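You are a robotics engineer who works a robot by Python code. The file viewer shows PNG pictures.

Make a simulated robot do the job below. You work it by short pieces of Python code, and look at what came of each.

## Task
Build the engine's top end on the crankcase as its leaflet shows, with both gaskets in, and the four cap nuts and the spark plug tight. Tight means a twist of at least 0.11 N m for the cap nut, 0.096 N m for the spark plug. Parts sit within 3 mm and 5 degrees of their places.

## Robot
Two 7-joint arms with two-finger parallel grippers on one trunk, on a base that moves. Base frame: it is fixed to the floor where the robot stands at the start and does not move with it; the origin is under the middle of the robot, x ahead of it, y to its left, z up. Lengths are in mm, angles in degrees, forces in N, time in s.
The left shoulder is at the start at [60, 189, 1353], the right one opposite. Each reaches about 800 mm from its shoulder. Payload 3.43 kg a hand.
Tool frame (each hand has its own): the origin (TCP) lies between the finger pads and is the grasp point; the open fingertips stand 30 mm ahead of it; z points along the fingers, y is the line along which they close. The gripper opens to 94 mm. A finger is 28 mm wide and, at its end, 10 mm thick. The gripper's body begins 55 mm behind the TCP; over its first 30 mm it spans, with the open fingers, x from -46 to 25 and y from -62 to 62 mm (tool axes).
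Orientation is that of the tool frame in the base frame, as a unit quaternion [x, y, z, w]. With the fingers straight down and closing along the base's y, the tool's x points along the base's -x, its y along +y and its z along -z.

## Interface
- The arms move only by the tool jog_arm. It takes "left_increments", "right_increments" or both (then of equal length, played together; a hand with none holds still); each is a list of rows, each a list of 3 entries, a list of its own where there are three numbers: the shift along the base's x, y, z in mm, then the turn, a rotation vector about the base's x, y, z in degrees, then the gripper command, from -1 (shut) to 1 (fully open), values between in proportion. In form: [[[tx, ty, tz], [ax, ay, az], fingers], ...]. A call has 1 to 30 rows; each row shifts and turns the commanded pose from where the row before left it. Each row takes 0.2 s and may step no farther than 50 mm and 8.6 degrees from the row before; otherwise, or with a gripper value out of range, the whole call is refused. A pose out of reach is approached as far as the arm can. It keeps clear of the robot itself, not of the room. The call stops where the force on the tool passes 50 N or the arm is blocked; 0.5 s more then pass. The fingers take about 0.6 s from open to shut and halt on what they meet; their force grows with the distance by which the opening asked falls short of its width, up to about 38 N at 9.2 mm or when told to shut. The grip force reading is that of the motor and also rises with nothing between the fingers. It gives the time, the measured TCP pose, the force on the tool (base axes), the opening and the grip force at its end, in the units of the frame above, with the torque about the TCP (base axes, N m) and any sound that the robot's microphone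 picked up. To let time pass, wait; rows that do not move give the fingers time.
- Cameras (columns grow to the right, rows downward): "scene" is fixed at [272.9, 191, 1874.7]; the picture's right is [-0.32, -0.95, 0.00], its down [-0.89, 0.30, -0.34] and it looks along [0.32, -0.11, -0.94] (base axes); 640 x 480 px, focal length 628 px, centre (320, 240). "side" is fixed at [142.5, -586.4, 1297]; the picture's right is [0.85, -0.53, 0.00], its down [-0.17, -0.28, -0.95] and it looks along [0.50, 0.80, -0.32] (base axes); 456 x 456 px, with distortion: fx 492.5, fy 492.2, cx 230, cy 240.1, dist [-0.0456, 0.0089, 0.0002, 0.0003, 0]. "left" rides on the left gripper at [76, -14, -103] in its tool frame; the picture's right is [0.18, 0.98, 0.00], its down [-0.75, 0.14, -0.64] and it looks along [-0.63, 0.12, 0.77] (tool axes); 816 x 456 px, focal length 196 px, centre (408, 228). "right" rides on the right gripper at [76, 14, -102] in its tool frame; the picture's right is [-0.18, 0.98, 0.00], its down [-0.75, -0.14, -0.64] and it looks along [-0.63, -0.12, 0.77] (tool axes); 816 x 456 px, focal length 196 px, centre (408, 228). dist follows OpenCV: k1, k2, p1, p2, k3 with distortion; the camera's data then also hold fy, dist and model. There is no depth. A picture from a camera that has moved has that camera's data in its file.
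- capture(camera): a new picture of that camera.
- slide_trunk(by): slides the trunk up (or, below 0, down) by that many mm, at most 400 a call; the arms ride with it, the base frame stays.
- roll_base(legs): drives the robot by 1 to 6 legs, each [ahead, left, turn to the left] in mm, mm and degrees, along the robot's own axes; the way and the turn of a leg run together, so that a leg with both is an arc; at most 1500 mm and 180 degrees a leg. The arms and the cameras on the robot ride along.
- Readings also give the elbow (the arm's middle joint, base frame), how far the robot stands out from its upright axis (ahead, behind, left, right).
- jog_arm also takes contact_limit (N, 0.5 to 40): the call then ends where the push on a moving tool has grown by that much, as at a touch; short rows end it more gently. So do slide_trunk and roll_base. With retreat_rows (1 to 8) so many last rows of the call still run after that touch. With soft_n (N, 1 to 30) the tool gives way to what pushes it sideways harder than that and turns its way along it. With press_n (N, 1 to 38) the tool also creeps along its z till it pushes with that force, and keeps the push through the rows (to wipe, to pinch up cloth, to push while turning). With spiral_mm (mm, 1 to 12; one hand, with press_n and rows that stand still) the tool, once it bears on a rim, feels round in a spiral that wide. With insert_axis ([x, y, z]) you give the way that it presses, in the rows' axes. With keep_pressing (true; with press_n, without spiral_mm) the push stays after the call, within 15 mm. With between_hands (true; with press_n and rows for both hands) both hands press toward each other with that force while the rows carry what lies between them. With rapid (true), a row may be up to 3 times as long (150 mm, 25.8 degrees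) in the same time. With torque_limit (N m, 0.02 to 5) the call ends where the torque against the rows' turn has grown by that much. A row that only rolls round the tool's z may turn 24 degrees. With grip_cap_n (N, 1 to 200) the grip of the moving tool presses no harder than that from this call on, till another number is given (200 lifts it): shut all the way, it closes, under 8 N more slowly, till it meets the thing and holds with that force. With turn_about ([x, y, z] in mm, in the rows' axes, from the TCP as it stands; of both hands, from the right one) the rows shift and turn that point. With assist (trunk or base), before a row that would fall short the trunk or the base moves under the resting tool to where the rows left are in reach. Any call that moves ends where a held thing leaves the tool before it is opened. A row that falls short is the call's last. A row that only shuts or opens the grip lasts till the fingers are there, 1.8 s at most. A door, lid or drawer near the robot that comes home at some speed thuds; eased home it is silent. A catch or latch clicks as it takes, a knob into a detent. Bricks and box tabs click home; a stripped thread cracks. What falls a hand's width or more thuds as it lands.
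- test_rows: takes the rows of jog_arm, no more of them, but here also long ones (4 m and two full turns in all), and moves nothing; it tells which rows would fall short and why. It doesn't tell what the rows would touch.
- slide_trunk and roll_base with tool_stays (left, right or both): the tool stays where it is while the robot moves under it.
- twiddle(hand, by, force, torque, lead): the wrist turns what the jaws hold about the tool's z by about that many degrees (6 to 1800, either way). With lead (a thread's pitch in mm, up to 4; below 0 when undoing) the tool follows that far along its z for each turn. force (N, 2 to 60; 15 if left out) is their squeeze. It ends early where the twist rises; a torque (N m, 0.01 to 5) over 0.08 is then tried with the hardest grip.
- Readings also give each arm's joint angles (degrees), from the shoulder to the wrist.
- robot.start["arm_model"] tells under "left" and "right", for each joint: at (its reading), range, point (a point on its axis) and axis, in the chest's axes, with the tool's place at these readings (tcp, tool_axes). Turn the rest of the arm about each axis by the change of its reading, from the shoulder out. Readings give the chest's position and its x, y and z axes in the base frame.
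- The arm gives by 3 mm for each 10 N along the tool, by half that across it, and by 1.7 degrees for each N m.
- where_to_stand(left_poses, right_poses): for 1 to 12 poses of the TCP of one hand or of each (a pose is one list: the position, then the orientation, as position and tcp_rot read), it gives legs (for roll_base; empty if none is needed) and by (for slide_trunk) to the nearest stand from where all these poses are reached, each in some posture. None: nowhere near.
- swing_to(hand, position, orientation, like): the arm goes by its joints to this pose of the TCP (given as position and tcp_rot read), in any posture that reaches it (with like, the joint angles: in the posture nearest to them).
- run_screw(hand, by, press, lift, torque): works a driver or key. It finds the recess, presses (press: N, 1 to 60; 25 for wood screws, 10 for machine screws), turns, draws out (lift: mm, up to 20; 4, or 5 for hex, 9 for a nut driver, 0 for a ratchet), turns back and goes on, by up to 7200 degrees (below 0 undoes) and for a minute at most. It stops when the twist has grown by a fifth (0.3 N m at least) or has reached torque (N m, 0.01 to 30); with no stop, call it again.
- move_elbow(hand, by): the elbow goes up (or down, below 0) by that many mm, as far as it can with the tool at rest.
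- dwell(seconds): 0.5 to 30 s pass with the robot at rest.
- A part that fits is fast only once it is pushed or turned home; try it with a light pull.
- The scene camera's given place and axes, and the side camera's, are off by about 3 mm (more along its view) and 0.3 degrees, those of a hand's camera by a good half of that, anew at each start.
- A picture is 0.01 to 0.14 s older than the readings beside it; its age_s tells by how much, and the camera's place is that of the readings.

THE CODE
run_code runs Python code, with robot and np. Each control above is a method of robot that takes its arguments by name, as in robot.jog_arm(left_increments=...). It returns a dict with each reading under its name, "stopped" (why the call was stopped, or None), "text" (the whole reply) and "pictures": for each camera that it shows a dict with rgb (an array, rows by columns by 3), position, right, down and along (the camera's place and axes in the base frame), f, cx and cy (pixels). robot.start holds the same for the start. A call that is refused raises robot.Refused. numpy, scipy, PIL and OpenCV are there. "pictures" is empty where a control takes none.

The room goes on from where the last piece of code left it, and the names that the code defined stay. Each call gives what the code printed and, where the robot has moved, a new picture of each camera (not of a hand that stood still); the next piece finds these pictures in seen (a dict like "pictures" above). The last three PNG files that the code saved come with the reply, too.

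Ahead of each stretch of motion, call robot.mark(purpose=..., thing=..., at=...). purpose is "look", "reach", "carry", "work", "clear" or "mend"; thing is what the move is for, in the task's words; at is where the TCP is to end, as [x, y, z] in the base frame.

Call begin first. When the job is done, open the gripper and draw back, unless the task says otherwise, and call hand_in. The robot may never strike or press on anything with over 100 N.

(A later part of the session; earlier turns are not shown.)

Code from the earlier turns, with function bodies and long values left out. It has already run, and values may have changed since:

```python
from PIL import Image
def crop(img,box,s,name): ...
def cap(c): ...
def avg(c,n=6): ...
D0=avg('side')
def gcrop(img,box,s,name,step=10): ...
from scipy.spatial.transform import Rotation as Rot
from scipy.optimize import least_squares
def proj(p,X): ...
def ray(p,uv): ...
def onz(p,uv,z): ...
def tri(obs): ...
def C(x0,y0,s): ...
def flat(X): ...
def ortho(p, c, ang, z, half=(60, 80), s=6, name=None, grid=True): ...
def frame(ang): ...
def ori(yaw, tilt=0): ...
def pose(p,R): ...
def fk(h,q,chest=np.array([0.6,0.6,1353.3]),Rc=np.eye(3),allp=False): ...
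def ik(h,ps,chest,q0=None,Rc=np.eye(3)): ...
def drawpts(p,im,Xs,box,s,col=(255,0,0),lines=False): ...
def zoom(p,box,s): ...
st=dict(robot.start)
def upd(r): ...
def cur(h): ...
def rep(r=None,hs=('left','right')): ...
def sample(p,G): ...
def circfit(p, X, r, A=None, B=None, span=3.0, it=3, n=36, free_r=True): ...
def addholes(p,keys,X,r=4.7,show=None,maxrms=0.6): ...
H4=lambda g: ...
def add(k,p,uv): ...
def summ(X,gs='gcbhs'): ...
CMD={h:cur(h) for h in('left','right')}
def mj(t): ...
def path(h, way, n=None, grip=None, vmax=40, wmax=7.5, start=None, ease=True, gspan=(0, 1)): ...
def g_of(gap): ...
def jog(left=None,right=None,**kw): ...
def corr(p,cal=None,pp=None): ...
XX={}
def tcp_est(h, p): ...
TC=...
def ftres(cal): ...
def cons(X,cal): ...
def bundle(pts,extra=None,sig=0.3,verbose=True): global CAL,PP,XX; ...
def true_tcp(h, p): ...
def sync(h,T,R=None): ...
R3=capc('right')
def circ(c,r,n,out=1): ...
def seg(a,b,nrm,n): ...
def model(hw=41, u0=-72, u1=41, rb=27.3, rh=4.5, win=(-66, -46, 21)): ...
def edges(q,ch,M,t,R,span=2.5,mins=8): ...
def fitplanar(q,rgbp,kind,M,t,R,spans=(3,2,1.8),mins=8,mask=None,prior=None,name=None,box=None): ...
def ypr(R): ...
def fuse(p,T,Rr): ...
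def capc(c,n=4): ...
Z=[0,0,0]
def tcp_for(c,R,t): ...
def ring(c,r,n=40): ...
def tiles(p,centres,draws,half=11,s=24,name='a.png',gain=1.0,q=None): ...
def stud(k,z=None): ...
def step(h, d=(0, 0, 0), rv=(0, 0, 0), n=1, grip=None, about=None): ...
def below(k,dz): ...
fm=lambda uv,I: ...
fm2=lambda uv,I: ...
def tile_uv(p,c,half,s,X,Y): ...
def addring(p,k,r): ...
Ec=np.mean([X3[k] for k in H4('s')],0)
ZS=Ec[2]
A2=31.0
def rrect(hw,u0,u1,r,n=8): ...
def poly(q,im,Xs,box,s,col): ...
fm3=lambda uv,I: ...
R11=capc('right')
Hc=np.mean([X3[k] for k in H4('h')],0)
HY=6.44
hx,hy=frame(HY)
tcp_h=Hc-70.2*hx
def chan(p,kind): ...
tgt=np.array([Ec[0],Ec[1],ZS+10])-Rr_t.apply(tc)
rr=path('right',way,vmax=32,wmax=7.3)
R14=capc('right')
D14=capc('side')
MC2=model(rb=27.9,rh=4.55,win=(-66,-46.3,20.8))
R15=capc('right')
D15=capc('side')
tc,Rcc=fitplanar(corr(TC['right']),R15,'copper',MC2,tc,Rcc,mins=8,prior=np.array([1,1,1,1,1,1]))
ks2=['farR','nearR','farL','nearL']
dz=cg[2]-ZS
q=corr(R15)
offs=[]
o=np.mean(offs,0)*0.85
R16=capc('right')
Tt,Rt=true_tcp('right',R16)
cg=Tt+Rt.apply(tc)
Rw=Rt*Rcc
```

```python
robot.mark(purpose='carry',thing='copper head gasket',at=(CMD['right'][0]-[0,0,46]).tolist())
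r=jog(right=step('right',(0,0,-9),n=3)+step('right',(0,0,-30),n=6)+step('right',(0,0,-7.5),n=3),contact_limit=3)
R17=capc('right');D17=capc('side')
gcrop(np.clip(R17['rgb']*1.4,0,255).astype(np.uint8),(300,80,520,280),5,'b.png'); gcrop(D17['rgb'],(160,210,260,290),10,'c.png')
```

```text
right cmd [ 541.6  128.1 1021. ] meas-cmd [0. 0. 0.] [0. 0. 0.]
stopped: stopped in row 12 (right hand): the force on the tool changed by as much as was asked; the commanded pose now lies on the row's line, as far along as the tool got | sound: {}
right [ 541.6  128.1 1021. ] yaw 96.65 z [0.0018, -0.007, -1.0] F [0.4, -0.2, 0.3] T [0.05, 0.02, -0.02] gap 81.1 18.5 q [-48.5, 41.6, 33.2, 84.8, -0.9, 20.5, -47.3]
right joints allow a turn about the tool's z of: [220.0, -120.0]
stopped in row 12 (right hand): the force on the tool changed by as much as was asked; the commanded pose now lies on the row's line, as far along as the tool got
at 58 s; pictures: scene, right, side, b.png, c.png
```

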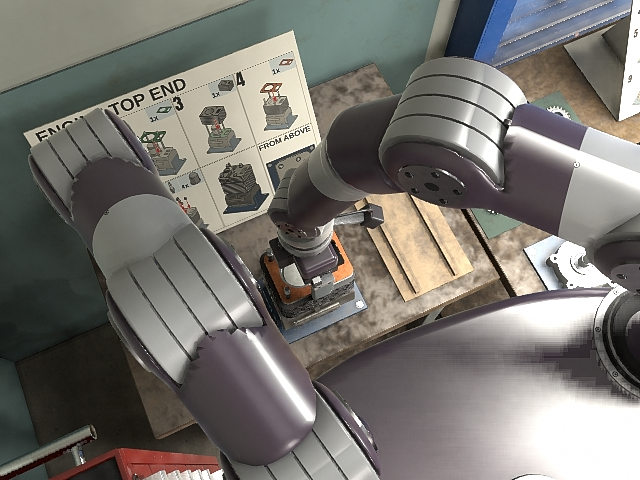

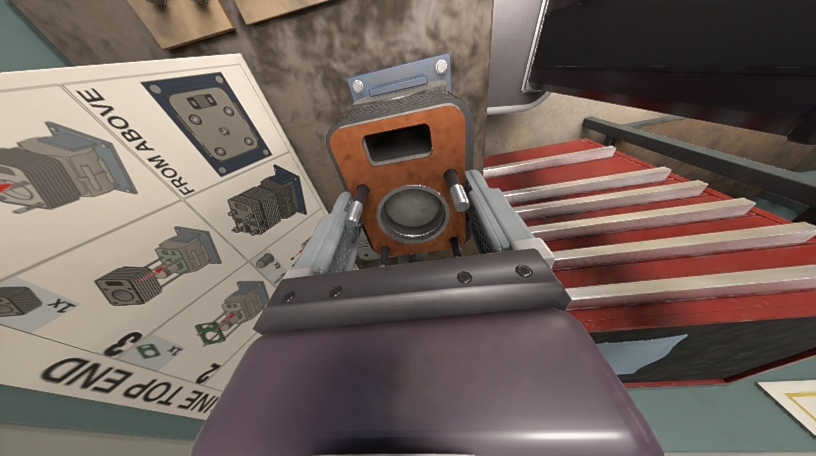

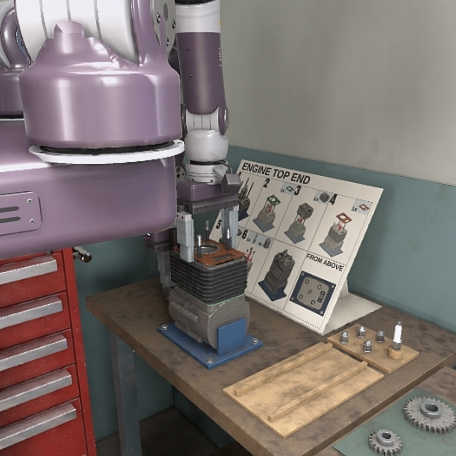

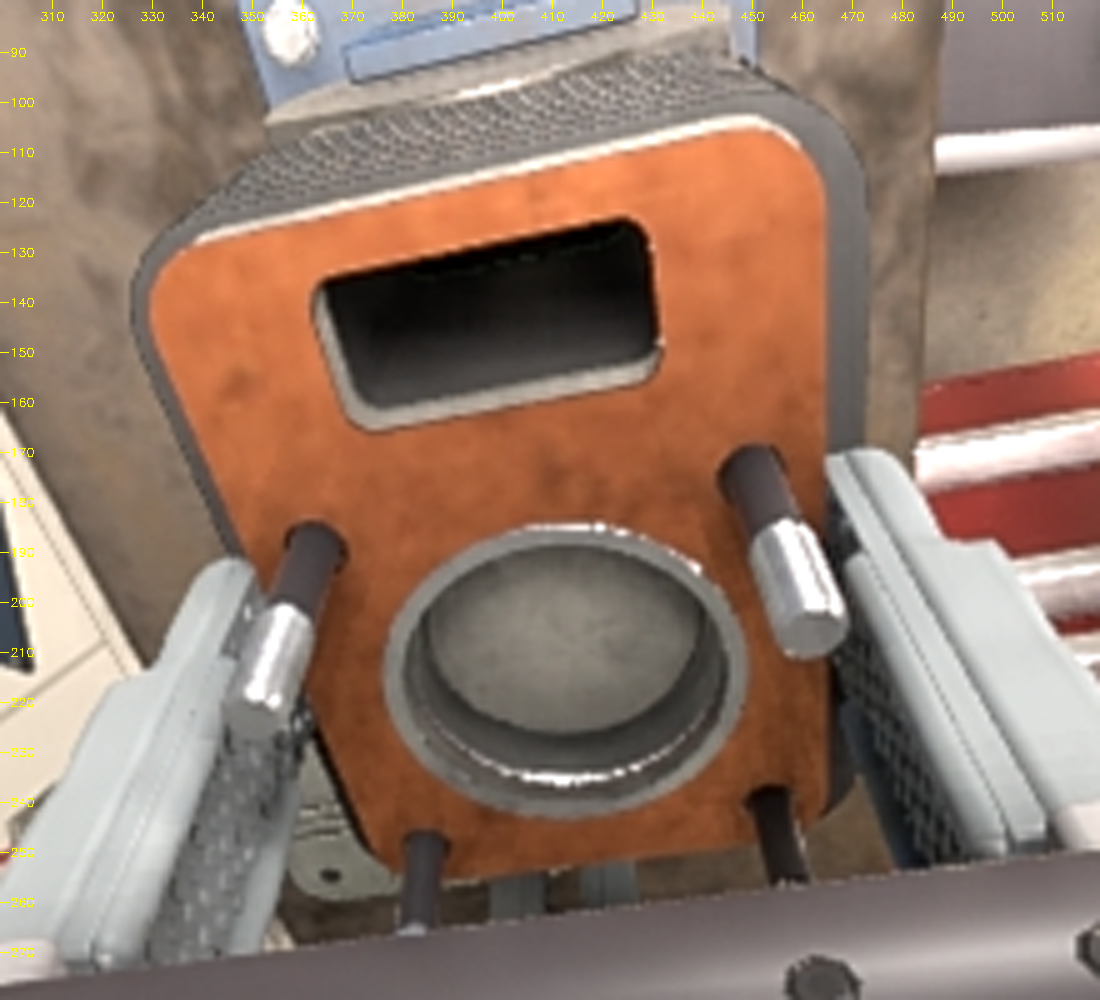

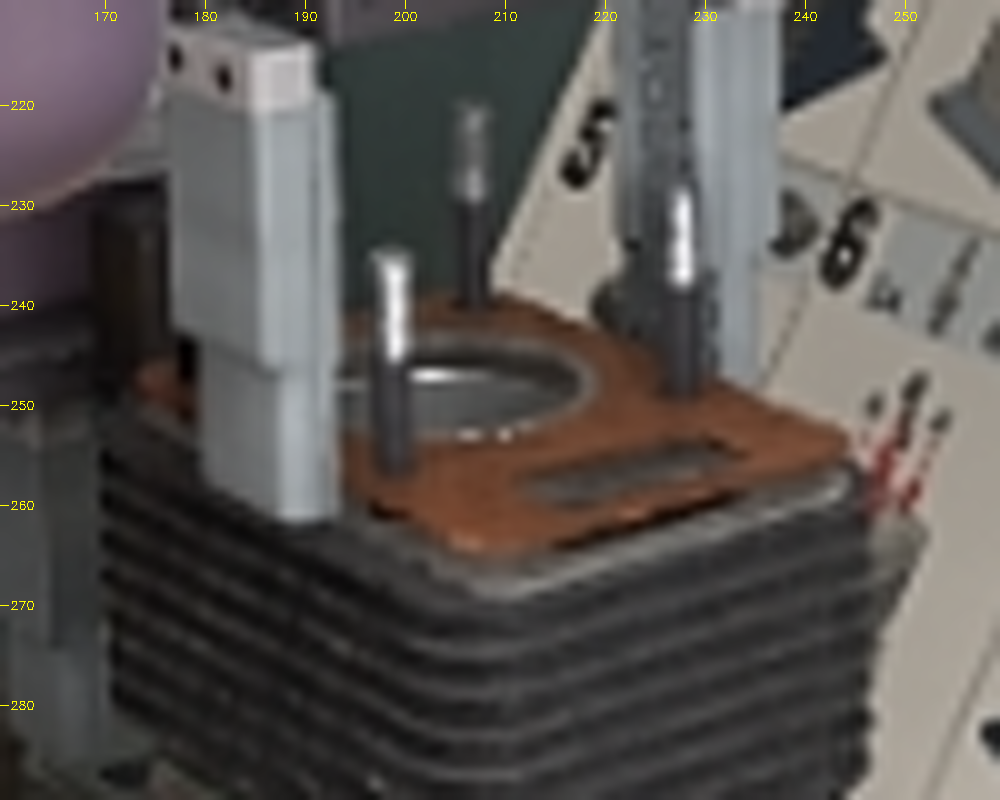

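```python
robot.mark(purpose='clear',thing='copper head gasket',at=[541.6,128,1080])
r=jog(right=[[Z,Z,1.0]])
R18=capc('right');D18=capc('side')
gcrop(D18['rgb'],(160,210,260,290),9,'c.png')
# nuts: compare a simple model with close pictures
gcrop(np.clip(R3['rgb']*1.4,0,255).astype(np.uint8),(495,70,705,270),6,'a.png')
gcrop(np.clip(R11['rgb']*1.4,0,255).astype(np.uint8),(605,70,765,245),7,'b.png')
```

```text
right cmd [ 541.6  128.1 1021. ] meas-cmd [0.1 0.  0. ] [0. 0. 0.]
stopped: None | sound: {}
right [ 541.7  128.1 1021. ] yaw 96.65 z [0.0018, -0.007, -1.0] F [-0.1, 0.1, -0.1] T [0.01, -0.01, 0.01] gap 93.9 0.1 q [-48.5, 41.6, 33.2, 84.8, -0.9, 20.6, -47.4]
right joints allow a turn about the tool's z of: [220.0, -120.0]
at 58 s; pictures: scene, right, side, c.png, a.png, b.png
```

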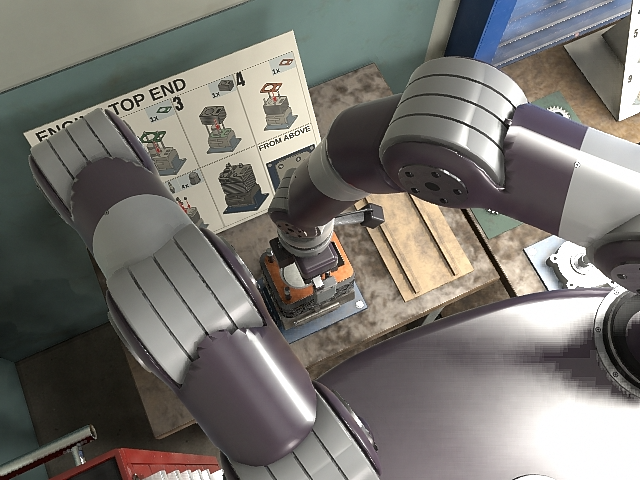

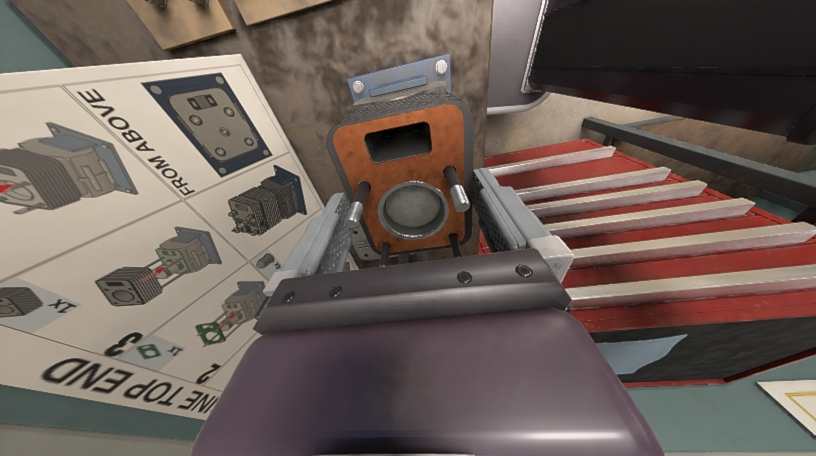

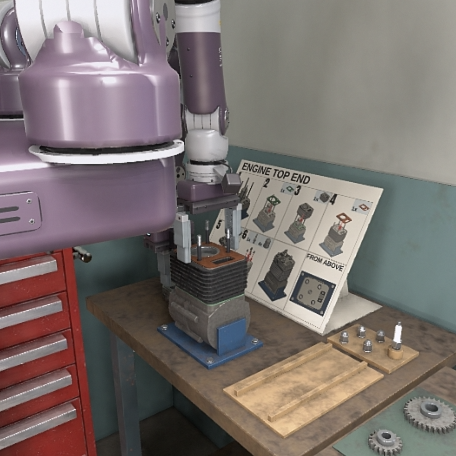

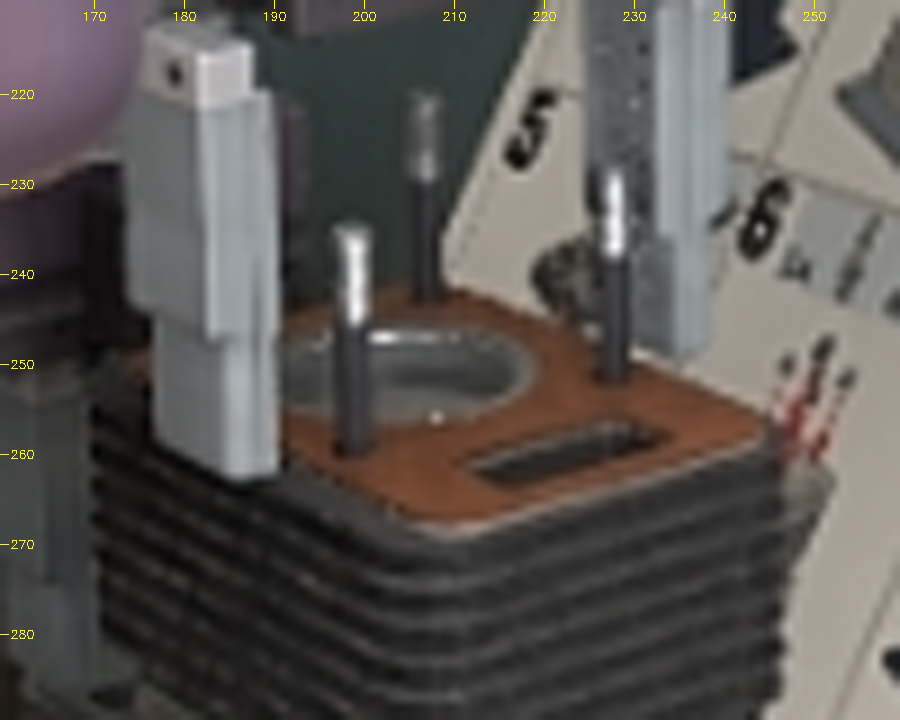

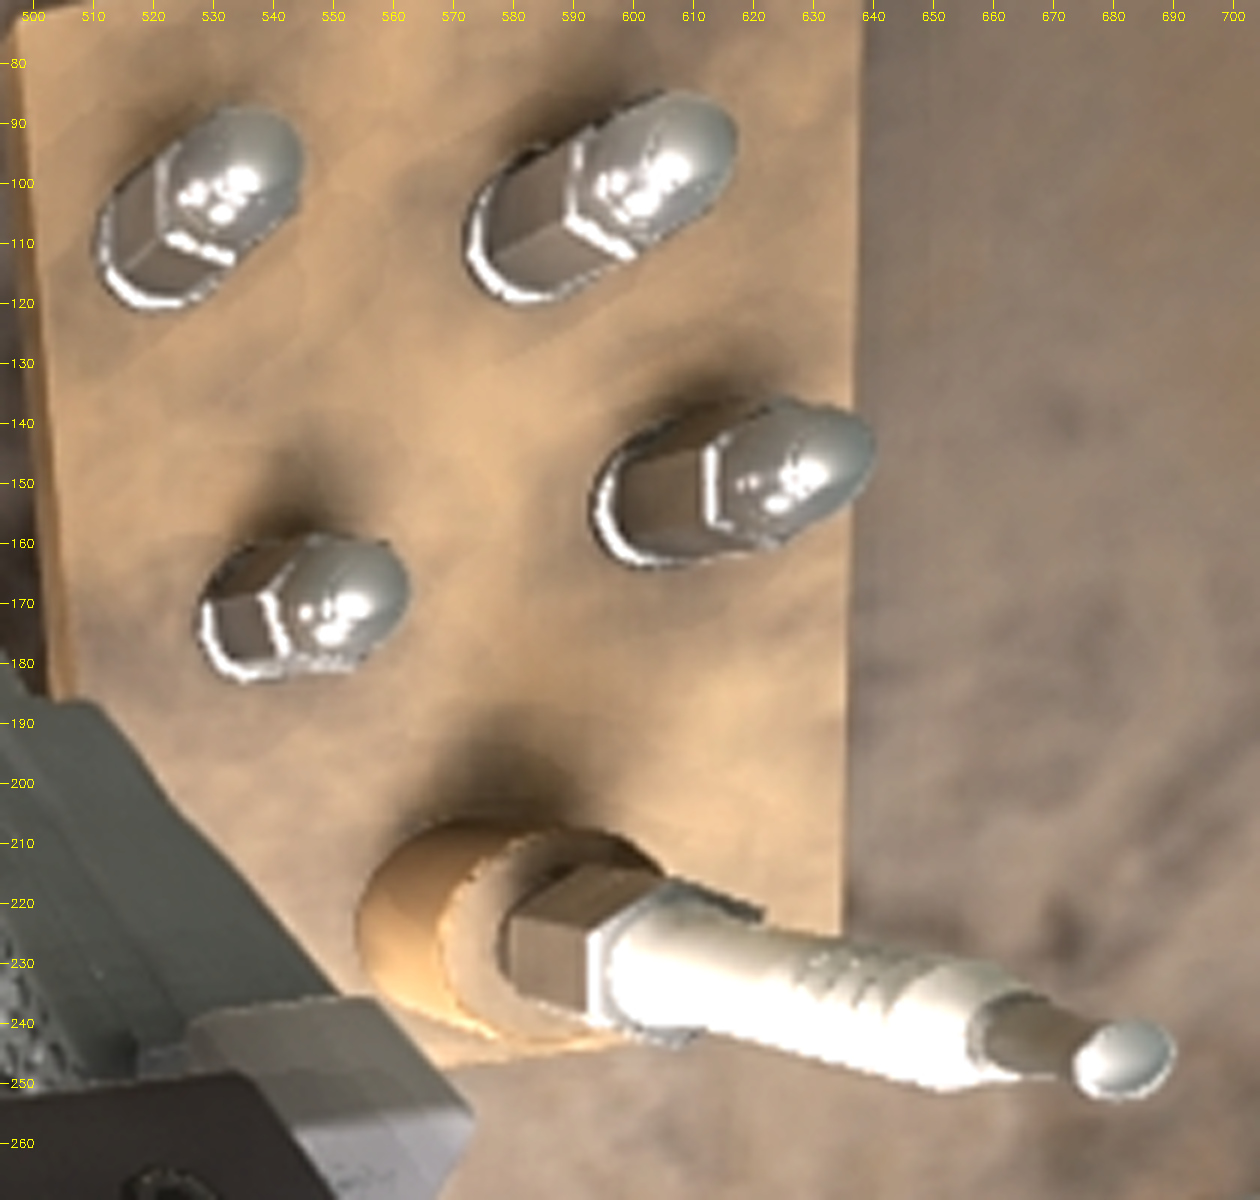

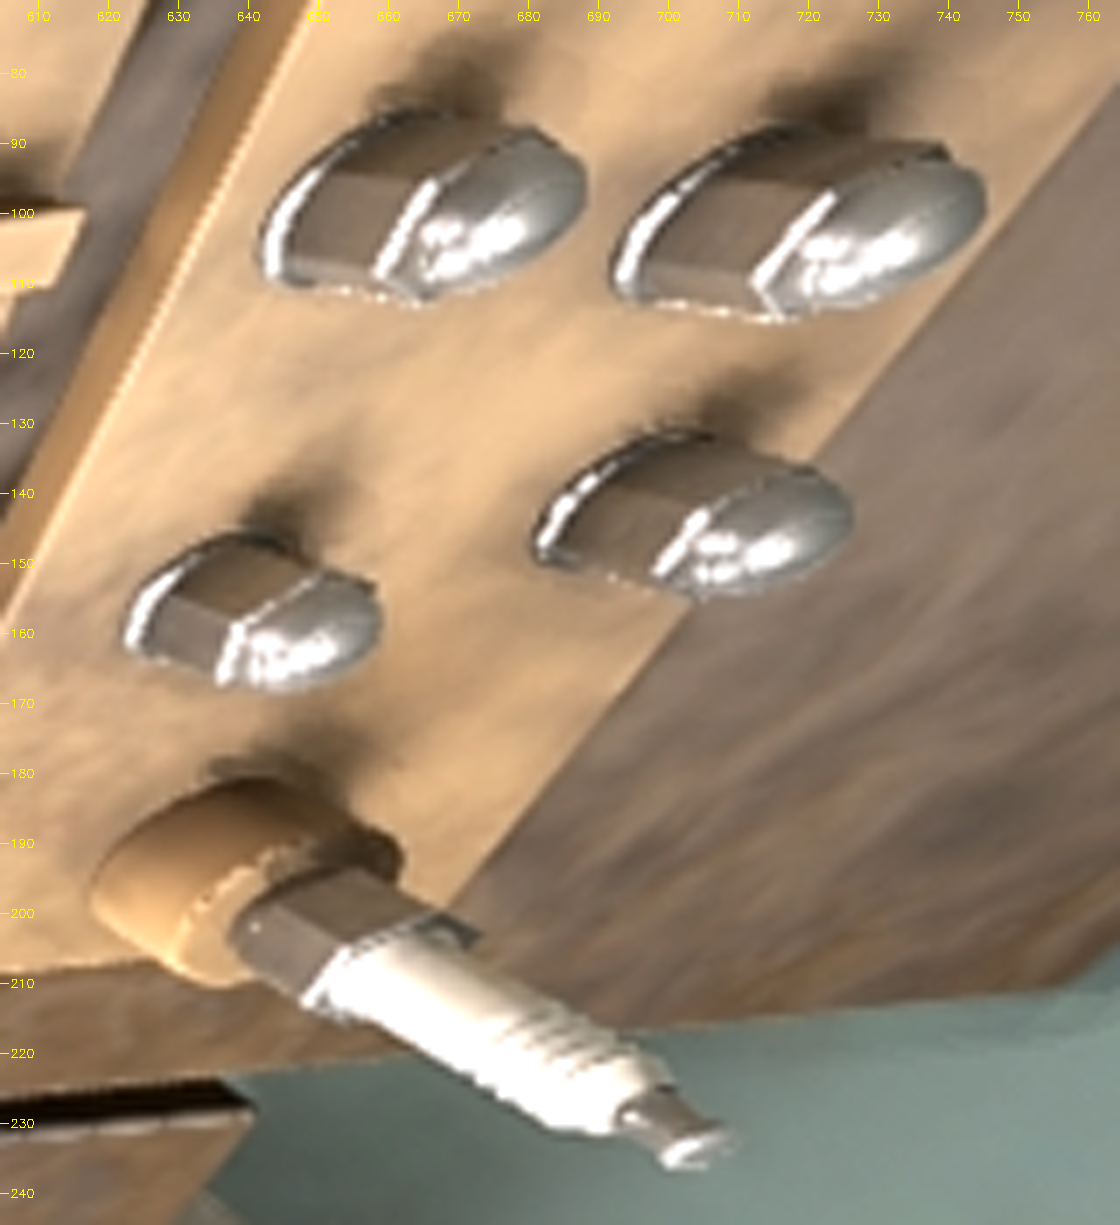

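```python
a3=C(495,70,6); a11=C(605,70,7)
hexobs={'n1':[((175,148),(437,178)),((160,230),(378,275))],'n2':[((585,135),(835,192)),((568,218),(755,290))],'n3':[((716,440),(708,512)),((712,525),(655,575))],
 'n4':[((263,595),(240,622)),((278,662),(220,680))],'pl':[((590,932),(345,955)),((592,1015),(305,1000))]}
for k,v in hexobs.items():
    P=[tri([(corr(R3),a3(*a)),(corr(R11),a11(*b))])[0] for a,b in v]; d=P[1]-P[0]
    print(k,P[0],P[1],np.linalg.norm(d),np.degrees(np.arctan2(d[1],d[0]))%60)
print({k:XX[k] for k in('nut1','nut2','nut3','nut4','plug_top','nb_nl','nb_nr','nb_fl')})
def hexpts(c,af,ang,z):
    t=np.radians(ang+60*np.arange(6)); return np.array([c[0],c[1],z])+np.stack([np.cos(t),np.sin(t),0*t],1)*af/np.sqrt(3)
```

```text
n1 [732.9  -17.31 839.98] [731.09 -25.73 841.97] 8.840257014432508 17.893018676632465
n2 [773.29 -19.89 840.79] [771.21 -28.29 842.5 ] 8.817833397771869 16.066507555601106
n3 [788.33 -51.29 841.82] [791.14 -59.45 839.75] 8.880018568302251 48.99670418642481
n4 [745.36 -63.9  839.58] [747.33 -71.3  840.09] 7.6787612138804775 44.88979055954702
pl [ 768.3  -100.79  858.72] [ 771.59 -109.88  856.32] 9.955469897716892 49.85081625285082
{'nut1': array([739.84, -20.06, 833.73]), 'nut2': array([780.93, -22.85, 833.85]), 'nut3': array([797.8 , -53.66, 833.9 ]), 'nut4': array([752.91, -64.42, 833.67]), 'plug_top': array([ 780.41, -104.45,  891.65]), 'nb_nl': array([721.78,   4.81, 824.74]), 'nb_nr': array([ 737.82, -129.08,  824.7 ]), 'nb_fl': array([809.41,  14.7 , 825.66])}
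at 58 s; pictures: none, as the robot has not moved
```

```python
corners={'n1':[(175,148),(160,230),(235,263)],'n2':[(585,135),(568,218),(635,255)],'n3':[(785,398),(712,440),(712,525),(778,547)],'n4':[(310,535),(263,595),(278,662),(365,660)],'pl':[(655,880),(590,932),(592,1015)]}
c0={'n1':XX['nut1'],'n2':XX['nut2'],'n3':XX['nut3'],'n4':XX['nut4'],'pl':XX['plug_top']}
NUT={}
for k,v in corners.items():
    def f(x):
        H=hexpts(x[:2],x[3],x[2],x[4]); uv=proj(corr(R3),H)
        r=[]
        for w in v:
            d=uv-a3(*w); r+=list(d[np.argmin(np.linalg.norm(d,axis=1))]/0.5)
        return np.r_[r,(x[:2]-c0[k][:2])/0.7,(x[3]-(14.3 if k!='pl' else 16))/1,(x[4]-(840.5 if k!='pl' else 857))/3]
    best=min((least_squares(f,[c0[k][0],c0[k][1],a,14.5,840.5 if k!='pl' else 857]) for a in(0,20,40)),key=lambda s:s.cost)
    NUT[k]=best.x; print(k,best.x,best.x[2]%60,best.cost)
def drawnut(q,im,c,ang,zb,box,s,af=14.3,hh=15.5,col=(0,255,0)):
    poly(q,im,hexpts(c,af,ang,zb+hh),box,s,col); poly(q,im,ring([c[0],c[1],zb],8.6),box,s,col)
    for t in np.radians([25,50,70]): poly(q,im,ring([c[0],c[1],zb+hh+1+6.8*np.sin(t)],6.8*np.cos(t)),box,s,(255,255,0))
for p,box,s,nm in((R3,(495,70,705,270),6,'a.png'),(D0,(325,315,420,370),13,'b.png')):
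    im=np.clip(zoom(p,box,s)*1.3,0,255).astype(np.uint8)
    for k in('n1','n2','n3','n4'): drawnut(corr(p),im,NUT[k],NUT[k][2],824.9,box,s)
    x=NUT['pl']
    for z in(x[4],x[4]-12): poly(corr(p),im,hexpts(x,x[3],x[2],z),box,s,(0,255,0))
    for z,r_ in((824.9,12.5),(841,12.5),(884,5.5),(892,2.8)): poly(corr(p),im,ring([x[0],x[1],z],r_),box,s,(0,255,255))
    Image.fromarray(im).save(nm)
```

```text
n1 [740.15 -20.5   29.39  14.15 840.2 ] 29.3916903605232 4.1934474780449404
n2 [781.08 -23.21  27.    13.81 839.88] 26.998108949132618 0.994843357056939
n3 [797.86 -54.14  34.99  13.75 839.75] 34.992637429253136 3.4511800005895243
n4 [752.94 -64.55  53.77  13.95 840.34] 53.77072055478732 6.881752050382395
pl [ 780.34 -104.28   41.09   14.89  854.02] 41.08562018569132 4.271878217553081
at 58 s; pictures: a.png, b.png
```

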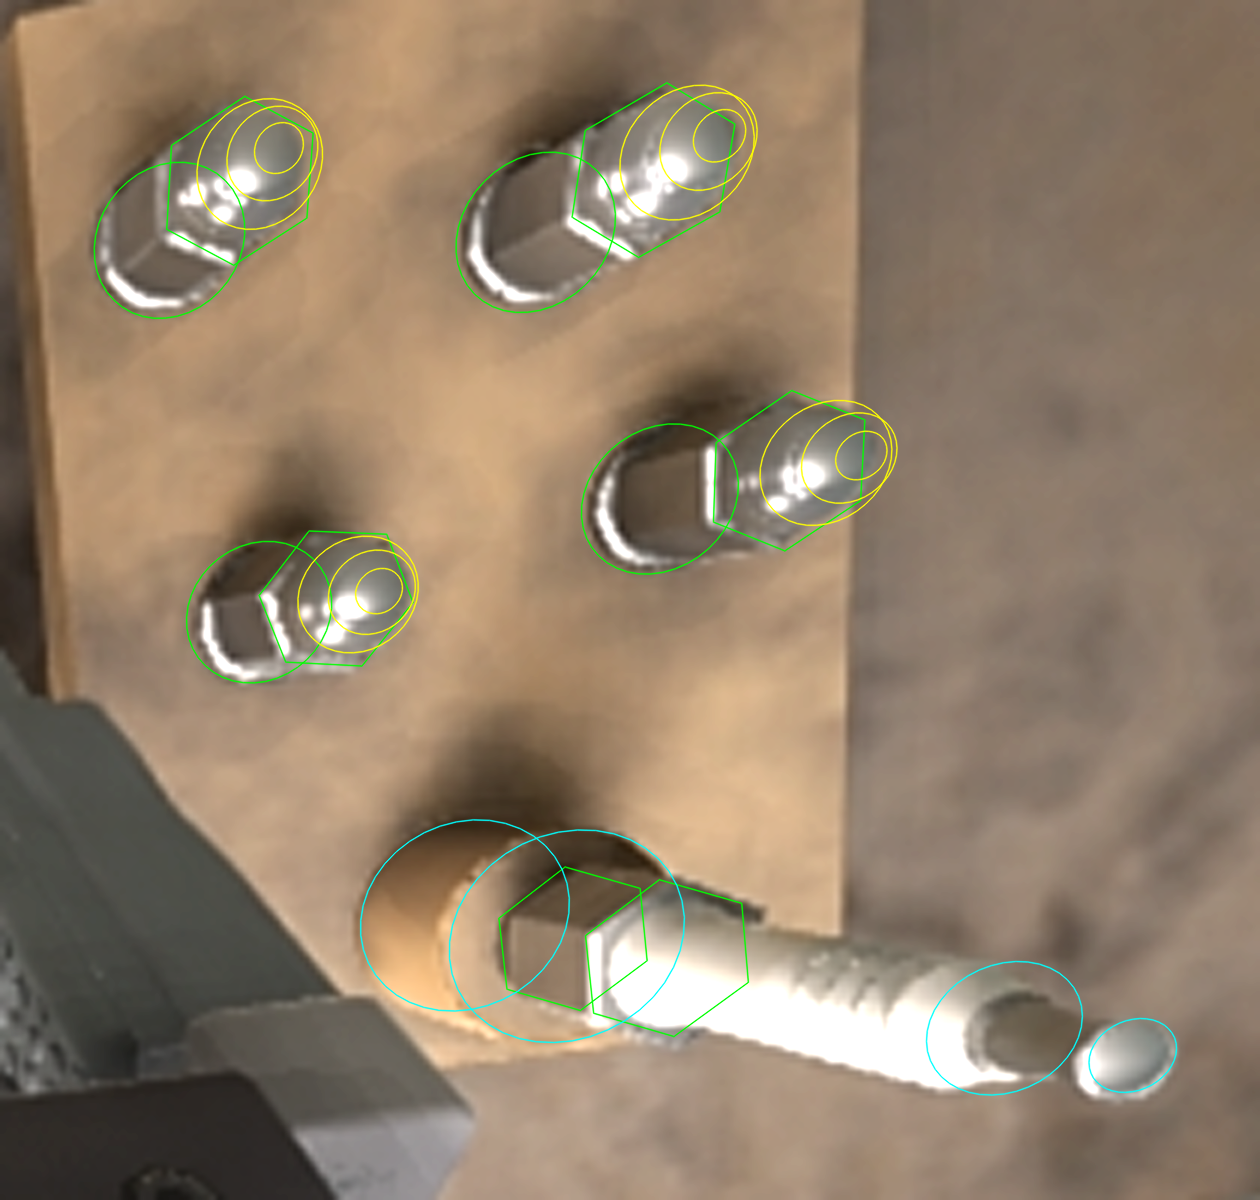

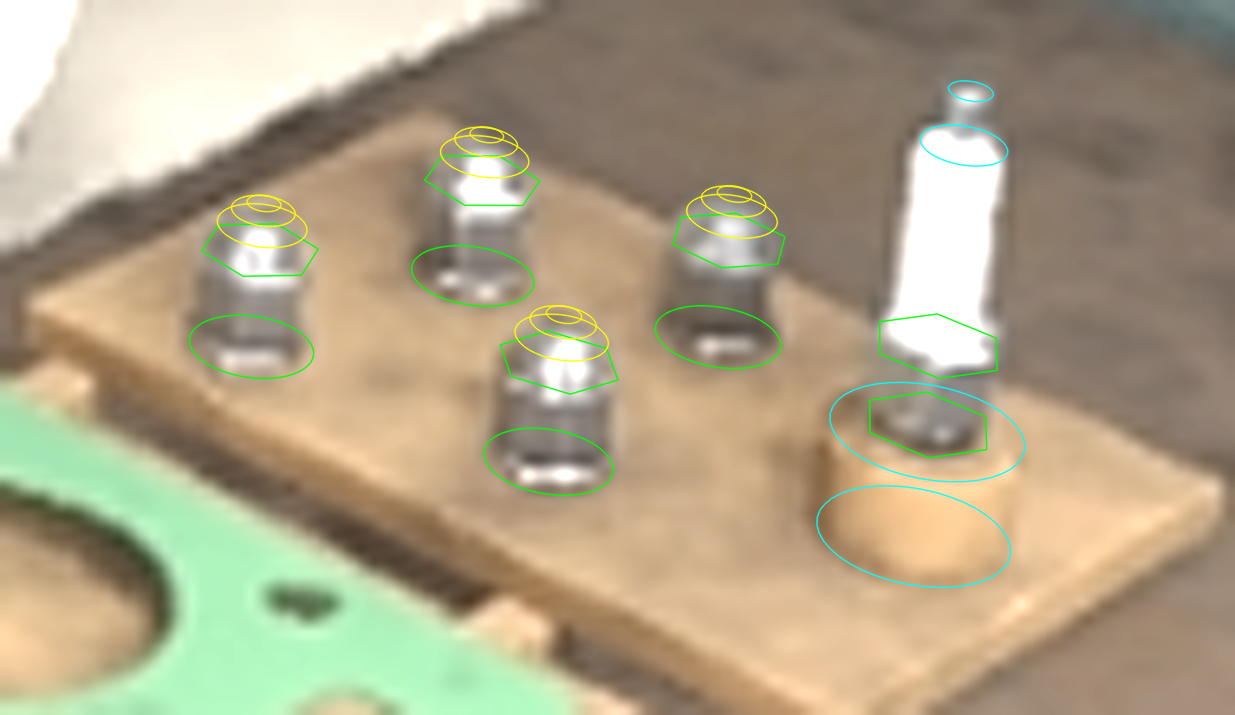

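```python
def headmodel(rh=4.4,rc=5.25,win=(-66,-46.6,20.7)):
    G=[circ((0,0),rc,24,-1)]+[circ((a*A2,b*A2),rh,20,-1) for a,b in((-1,-1),(1,-1),(1,1),(-1,1))]+\
      [seg((-win[2]+5,win[0]),(win[2]-5,win[0]),(0,1),8),seg((-win[2]+5,win[1]),(win[2]-5,win[1]),(0,-1),8),seg((win[2],win[0]+5),(win[2],win[1]-5),(-1,0),4),seg((-win[2],win[0]+5),(-win[2],win[1]-5),(1,0),4)]
    P=np.vstack([g[0] for g in G]);N=np.vstack([g[1] for g in G]);I=np.concatenate([[i]*len(g[0]) for i,g in enumerate(G)])
    z=np.zeros((len(P),1)); return np.hstack([P,z]),np.hstack([N,z]),I
MH=headmodel()
L10=capc('left'); hm=lambda uv,I:~((uv[:,1]>180)&(uv[:,0]>416)&(uv[:,0]<462))&(uv[:,1]<250)
tH,RH=fitplanar(corr(L10),L10,'bright',MH,Hc,Rot.from_euler('z',HY-90,degrees=True),spans=(4,3,2,1.8),mins=25,mask=hm,name='a.png',prior=np.array([4,4,3,.3,.3,1])); print(Hc,tH,ypr(RH))
Tl,Rl=true_tcp('left',L10); print(Tl,cur('left')[0],CMD['left'][0],'tip in head frame',RH.inv().apply(Tl+Rl.apply([0,0,30])-tH),ypr(RH.inv()*Rl))
ortho(L10,tH,HY-90,tH[2],half=(60,85),s=6,name='b.png');
```

```text
fit n 99 rms px 0.12 bias 0.22 groups [0.28, 0.13, None, 0.35, 0.18, 0.22, -0.04, -0.08, 0.13]
[615.42 302.3  851.87] [615.11 300.51 851.06] yaw -83.44 normal [0.05 0.1 ]
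[544.66 298.31 900.83] [544.9 298.4 900.7] [545.67 294.43 901.87] tip in head frame [ -5.64 -70.14  19.72] yaw 179.73 normal [0.27 0.3 ]
at 58 s; pictures: a.png, b.png
```

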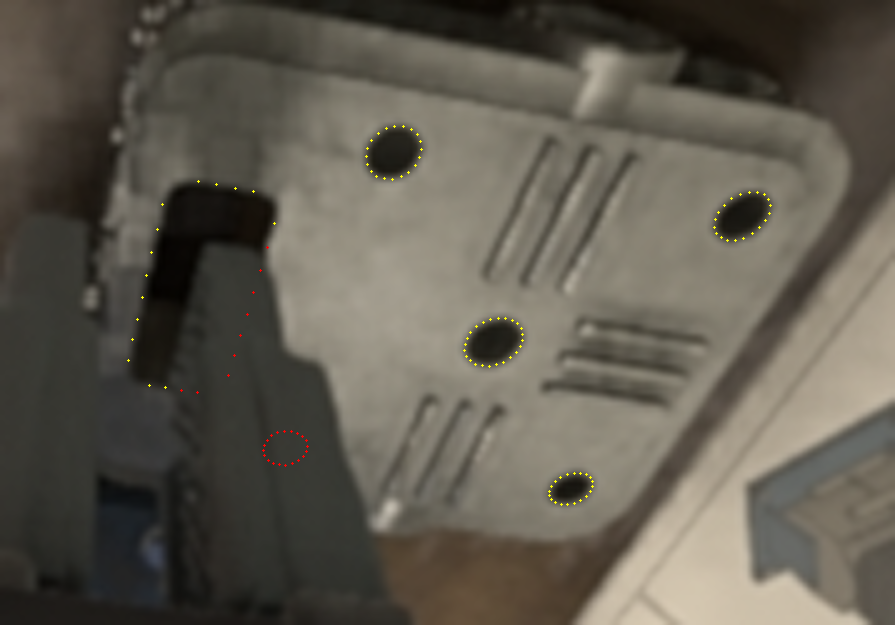

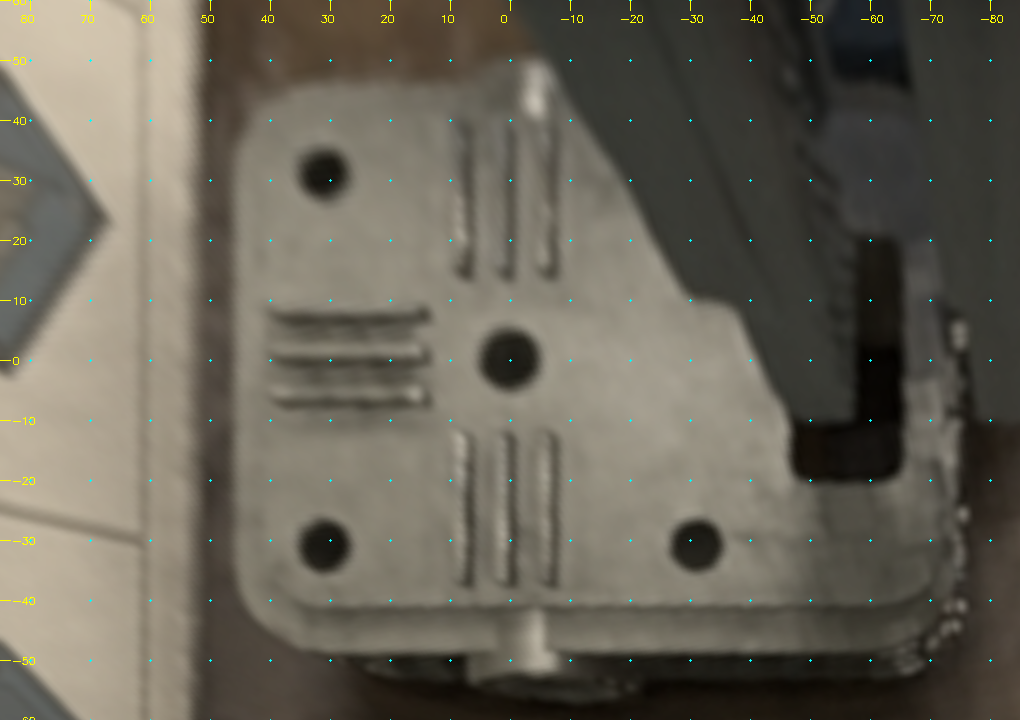

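```python
ZN=824.9
def nutpose(k,dz=0):
    yaw={'n1':89.4,'n2':87.5,'n3':95,'n4':113.8,'pl':101}[k]
    return np.array([NUT[k][0],NUT[k][1],ZN+2.5+30+dz]),ori(yaw)
p0,R0_=CMD['right']; pn,Rn=nutpose('n4',35)
way=[(p0+[0,0,25],R0_),(p0+[8,-10,62],R0_),([650,10,1060],ori(104)),(pn+[-8,2,70],ori(112)),(pn,Rn)]
rr=path('right',way,vmax=35,grip=g_of(26),gspan=(0.45,0.85))
lr=path('left',[(CMD['left'][0]-5.3*hy+[0,0,-14],CMD['left'][1])],n=len(rr))
print(len(rr),robot.test_rows(left_increments=lr,right_increments=rr)['text'])
robot.mark(purpose='reach',thing='cylinder head (left hand), first cap nut (right hand)',at=tcp_h.tolist())
r=jog(left=lr,right=rr)
L11=capc('left');R19=capc('right');S19=capc('scene')
t,R=fitplanar(corr(L11),L11,'bright',MH,tH,RH,spans=(4,3,2,1.8),mins=25,mask=hm,name='a.png',prior=np.array([4,4,3,.3,.3,1])); print(t,ypr(R))
Tl,Rl=true_tcp('left',L11); print('tip in head frame',R.inv().apply(Tl+Rl.apply([0,0,30])-t),ypr(R.inv()*Rl))
```

```text
15 every row is in reach
left cmd [546.26 289.16 887.87] meas-cmd [-0.56  3.74 -1.17] [-0.31 -0.34 -0.12]
right cmd [752.94 -64.55 892.4 ] meas-cmd [-1.54 -2.15  0.2 ] [ 0.25 -0.03  0.28]
stopped: None | sound: {}
left [545.7 292.9 886.7] yaw -83.68 z [0.006, -0.0053, -1.0] F [-0.1, 0.0, 0.1] T [-0.01, 0.0, 0.01] gap 16.9 0.0 q [17.8, 65.7, 29.7, 96.6, -1.7, -12.4, -99.8]
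right [751.4 -66.7 892.6] yaw 114.08 z [0.0005, 0.0044, -1.0] F [-0.7, 0.3, 0.6] T [0.02, 0.01, 0.01] gap 31.0 0.0 q [-12.0, 81.8, 18.5, 47.2, 0.2, 32.3, -102.2]
left joints allow a turn about the tool's z of: [70.0, -270.0]
right joints allow a turn about the tool's z of: [270.0, -70.0]
fit n 94 rms px 0.16 bias 0.19 groups [0.25, 0.05, None, 0.31, 0.12, 0.36, -0.1, 0.13, 0.0]
[615.45 301.16 851.83] yaw -83.48 normal [-0.13  0.14]
tip in head frame [ -0.13 -70.48   5.93] yaw 179.78 normal [0.21 0.23]
at 62 s; pictures: scene, right, left, side, a.png
```

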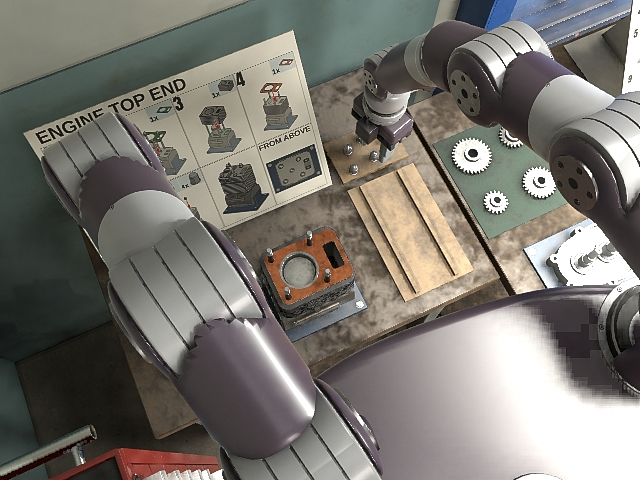

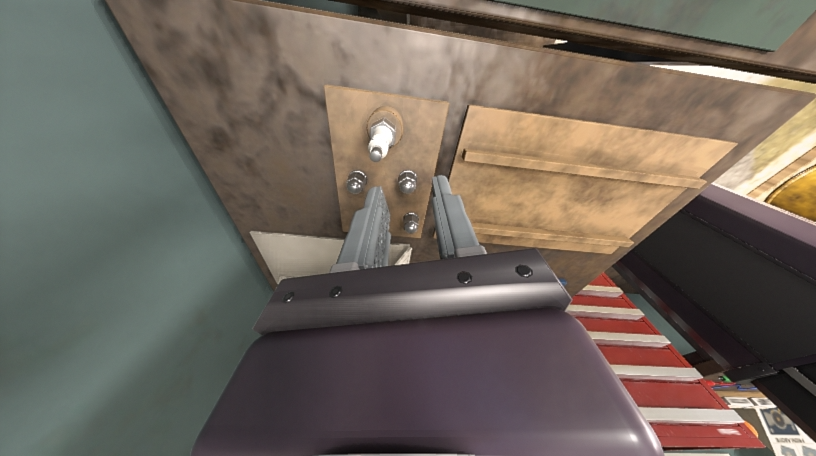

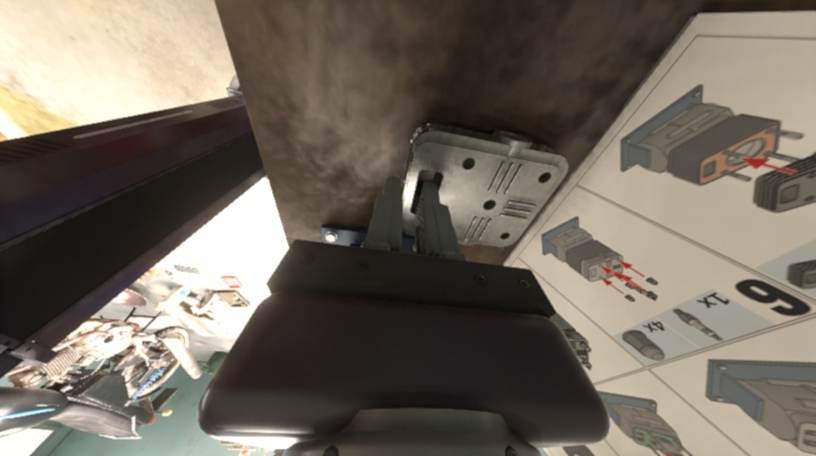

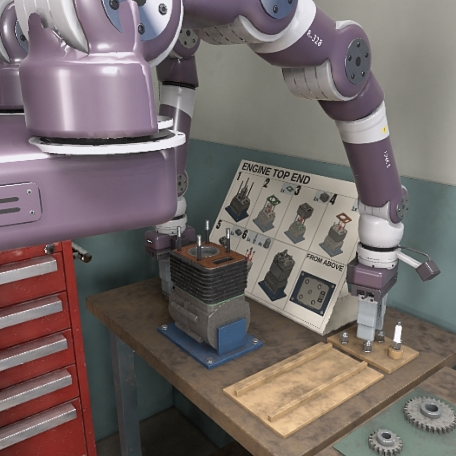

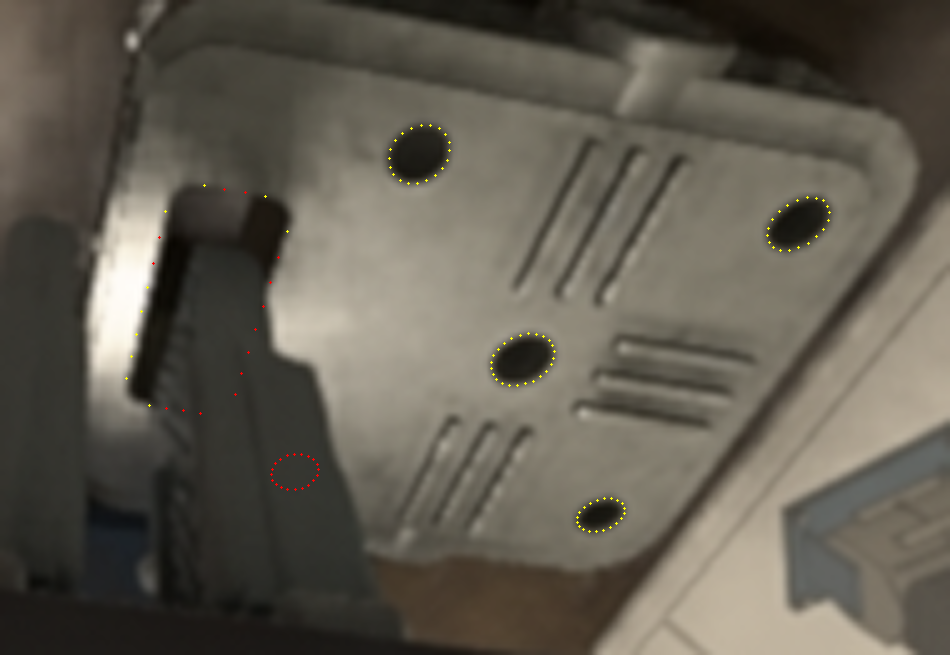

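```python
r=jog(left=step('left',0.5*hx+[0,0,-30.5],n=6),contact_limit=5)
if not r['stopped']:
    r=jog(left=[[Z,Z,-1.0]],grip_cap_n=200)
    L12=capc('left'); Tl,Rl=true_tcp('left',L12)
    hm2=lambda uv,I:~((uv[:,1]>175)&(uv[:,0]>405)&(uv[:,0]<452))&(uv[:,1]<256)
    th,Rhh=fitplanar(corr(TC['left']),L12,'bright',MH,Rl.inv().apply(t-Tl),Rl.inv()*R,spans=(4,3,2,1.8),mins=25,mask=hm2,name='a.png',prior=np.array([4,4,3,1,1,1])); print(th,Tl+Rl.apply(th),ypr(Rl*Rhh))
```

```text
left cmd [546.76 289.22 857.37] meas-cmd [-2.16  3.08 -0.57] [-0.31 -0.34 -0.12]
stopped: None | sound: {}
left [544.6 292.3 856.8] yaw -83.68 z [0.006, -0.0053, -1.0] F [-0.2, 0.1, -0.2] T [0.01, 0.04, -0.03] gap 16.9 0.1 q [17.8, 71.9, 29.4, 90.8, -1.7, -12.4, -99.9]
left joints allow a turn about the tool's z of: [70.0, -270.0]
left cmd [546.76 289.22 857.37] meas-cmd [-2.56  2.98 -0.47] [-0.31 -0.18 -0.12]
stopped: None | sound: {}
left [544.2 292.2 856.9] yaw -83.68 z [0.0031, -0.0055, -1.0] F [1.1, -1.3, 0.4] T [-0.21, -0.04, 0.06] gap 12.6 37.7 q [17.8, 71.8, 29.4, 90.8, -1.7, -12.3, -99.8]
left joints allow a turn about the tool's z of: [70.0, -270.0]
fit n 64 rms px 0.13 bias 0.07 groups [0.12, -0.02, None, None, 0.07, None, None, None, None]
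[-0.09 70.31  4.59] [614.68 300.61 852.13] yaw -83.67 normal [0.1  0.03]
at 64 s; pictures: scene, right, left, side, a.png
```

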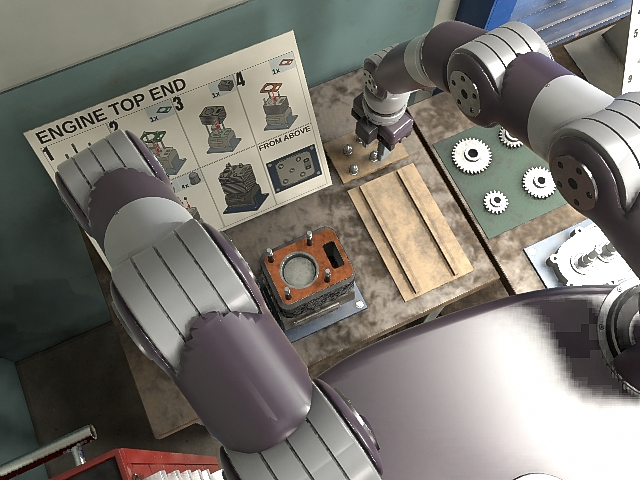

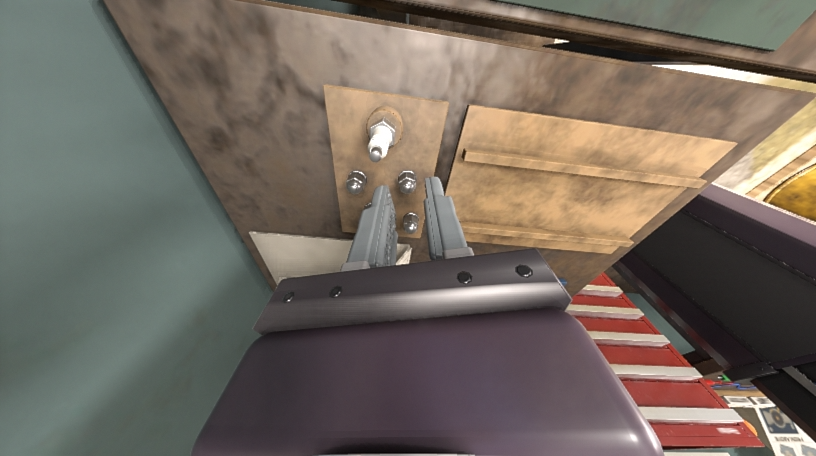

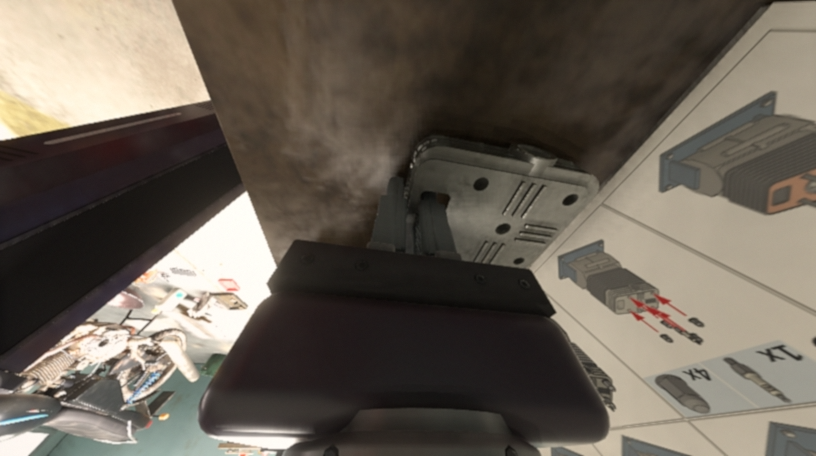

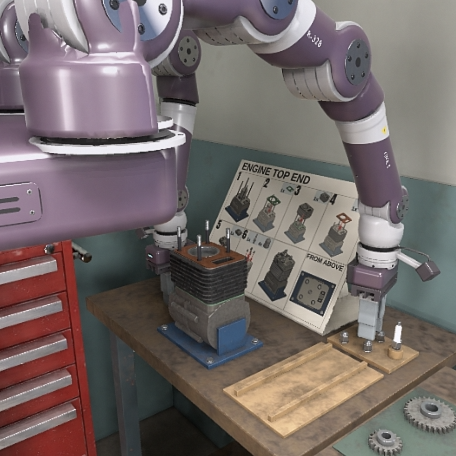

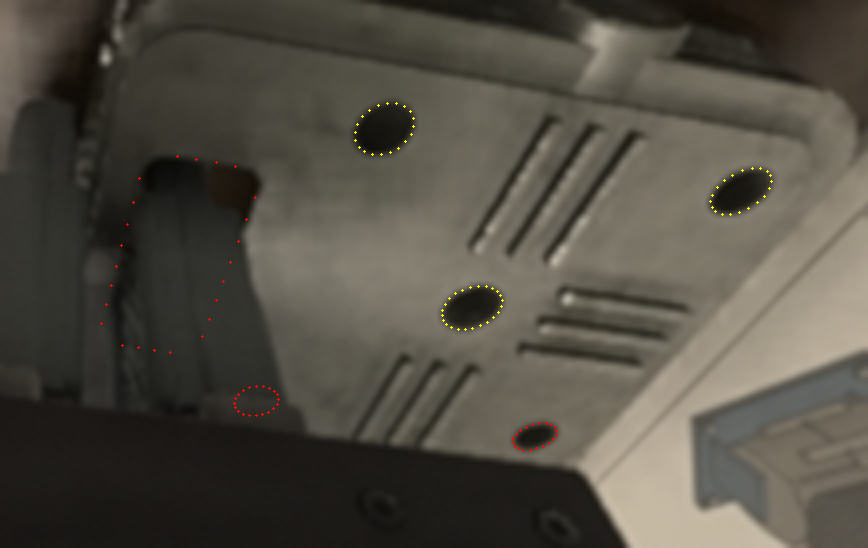

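```python
L12b=capc('left',10)
g=lambda im,k=0.55:(255*(im/255.)**k).astype(np.uint8)
gcrop(np.clip(g(L12b['rgb']).astype(float)*2-90,0,255).astype(np.uint8),(360,140,480,270),9,'a.png')
R20=capc('right',8)
gcrop(R20['rgb'],(335,160,485,280),8,'b.png')
D19=capc('side',8); gcrop(D19['rgb'],(345,280,400,350),14,'c.png')
print(st['right_finger_gap'])
```

```text
26.1
at 64 s; pictures: a.png, b.png, c.png
```

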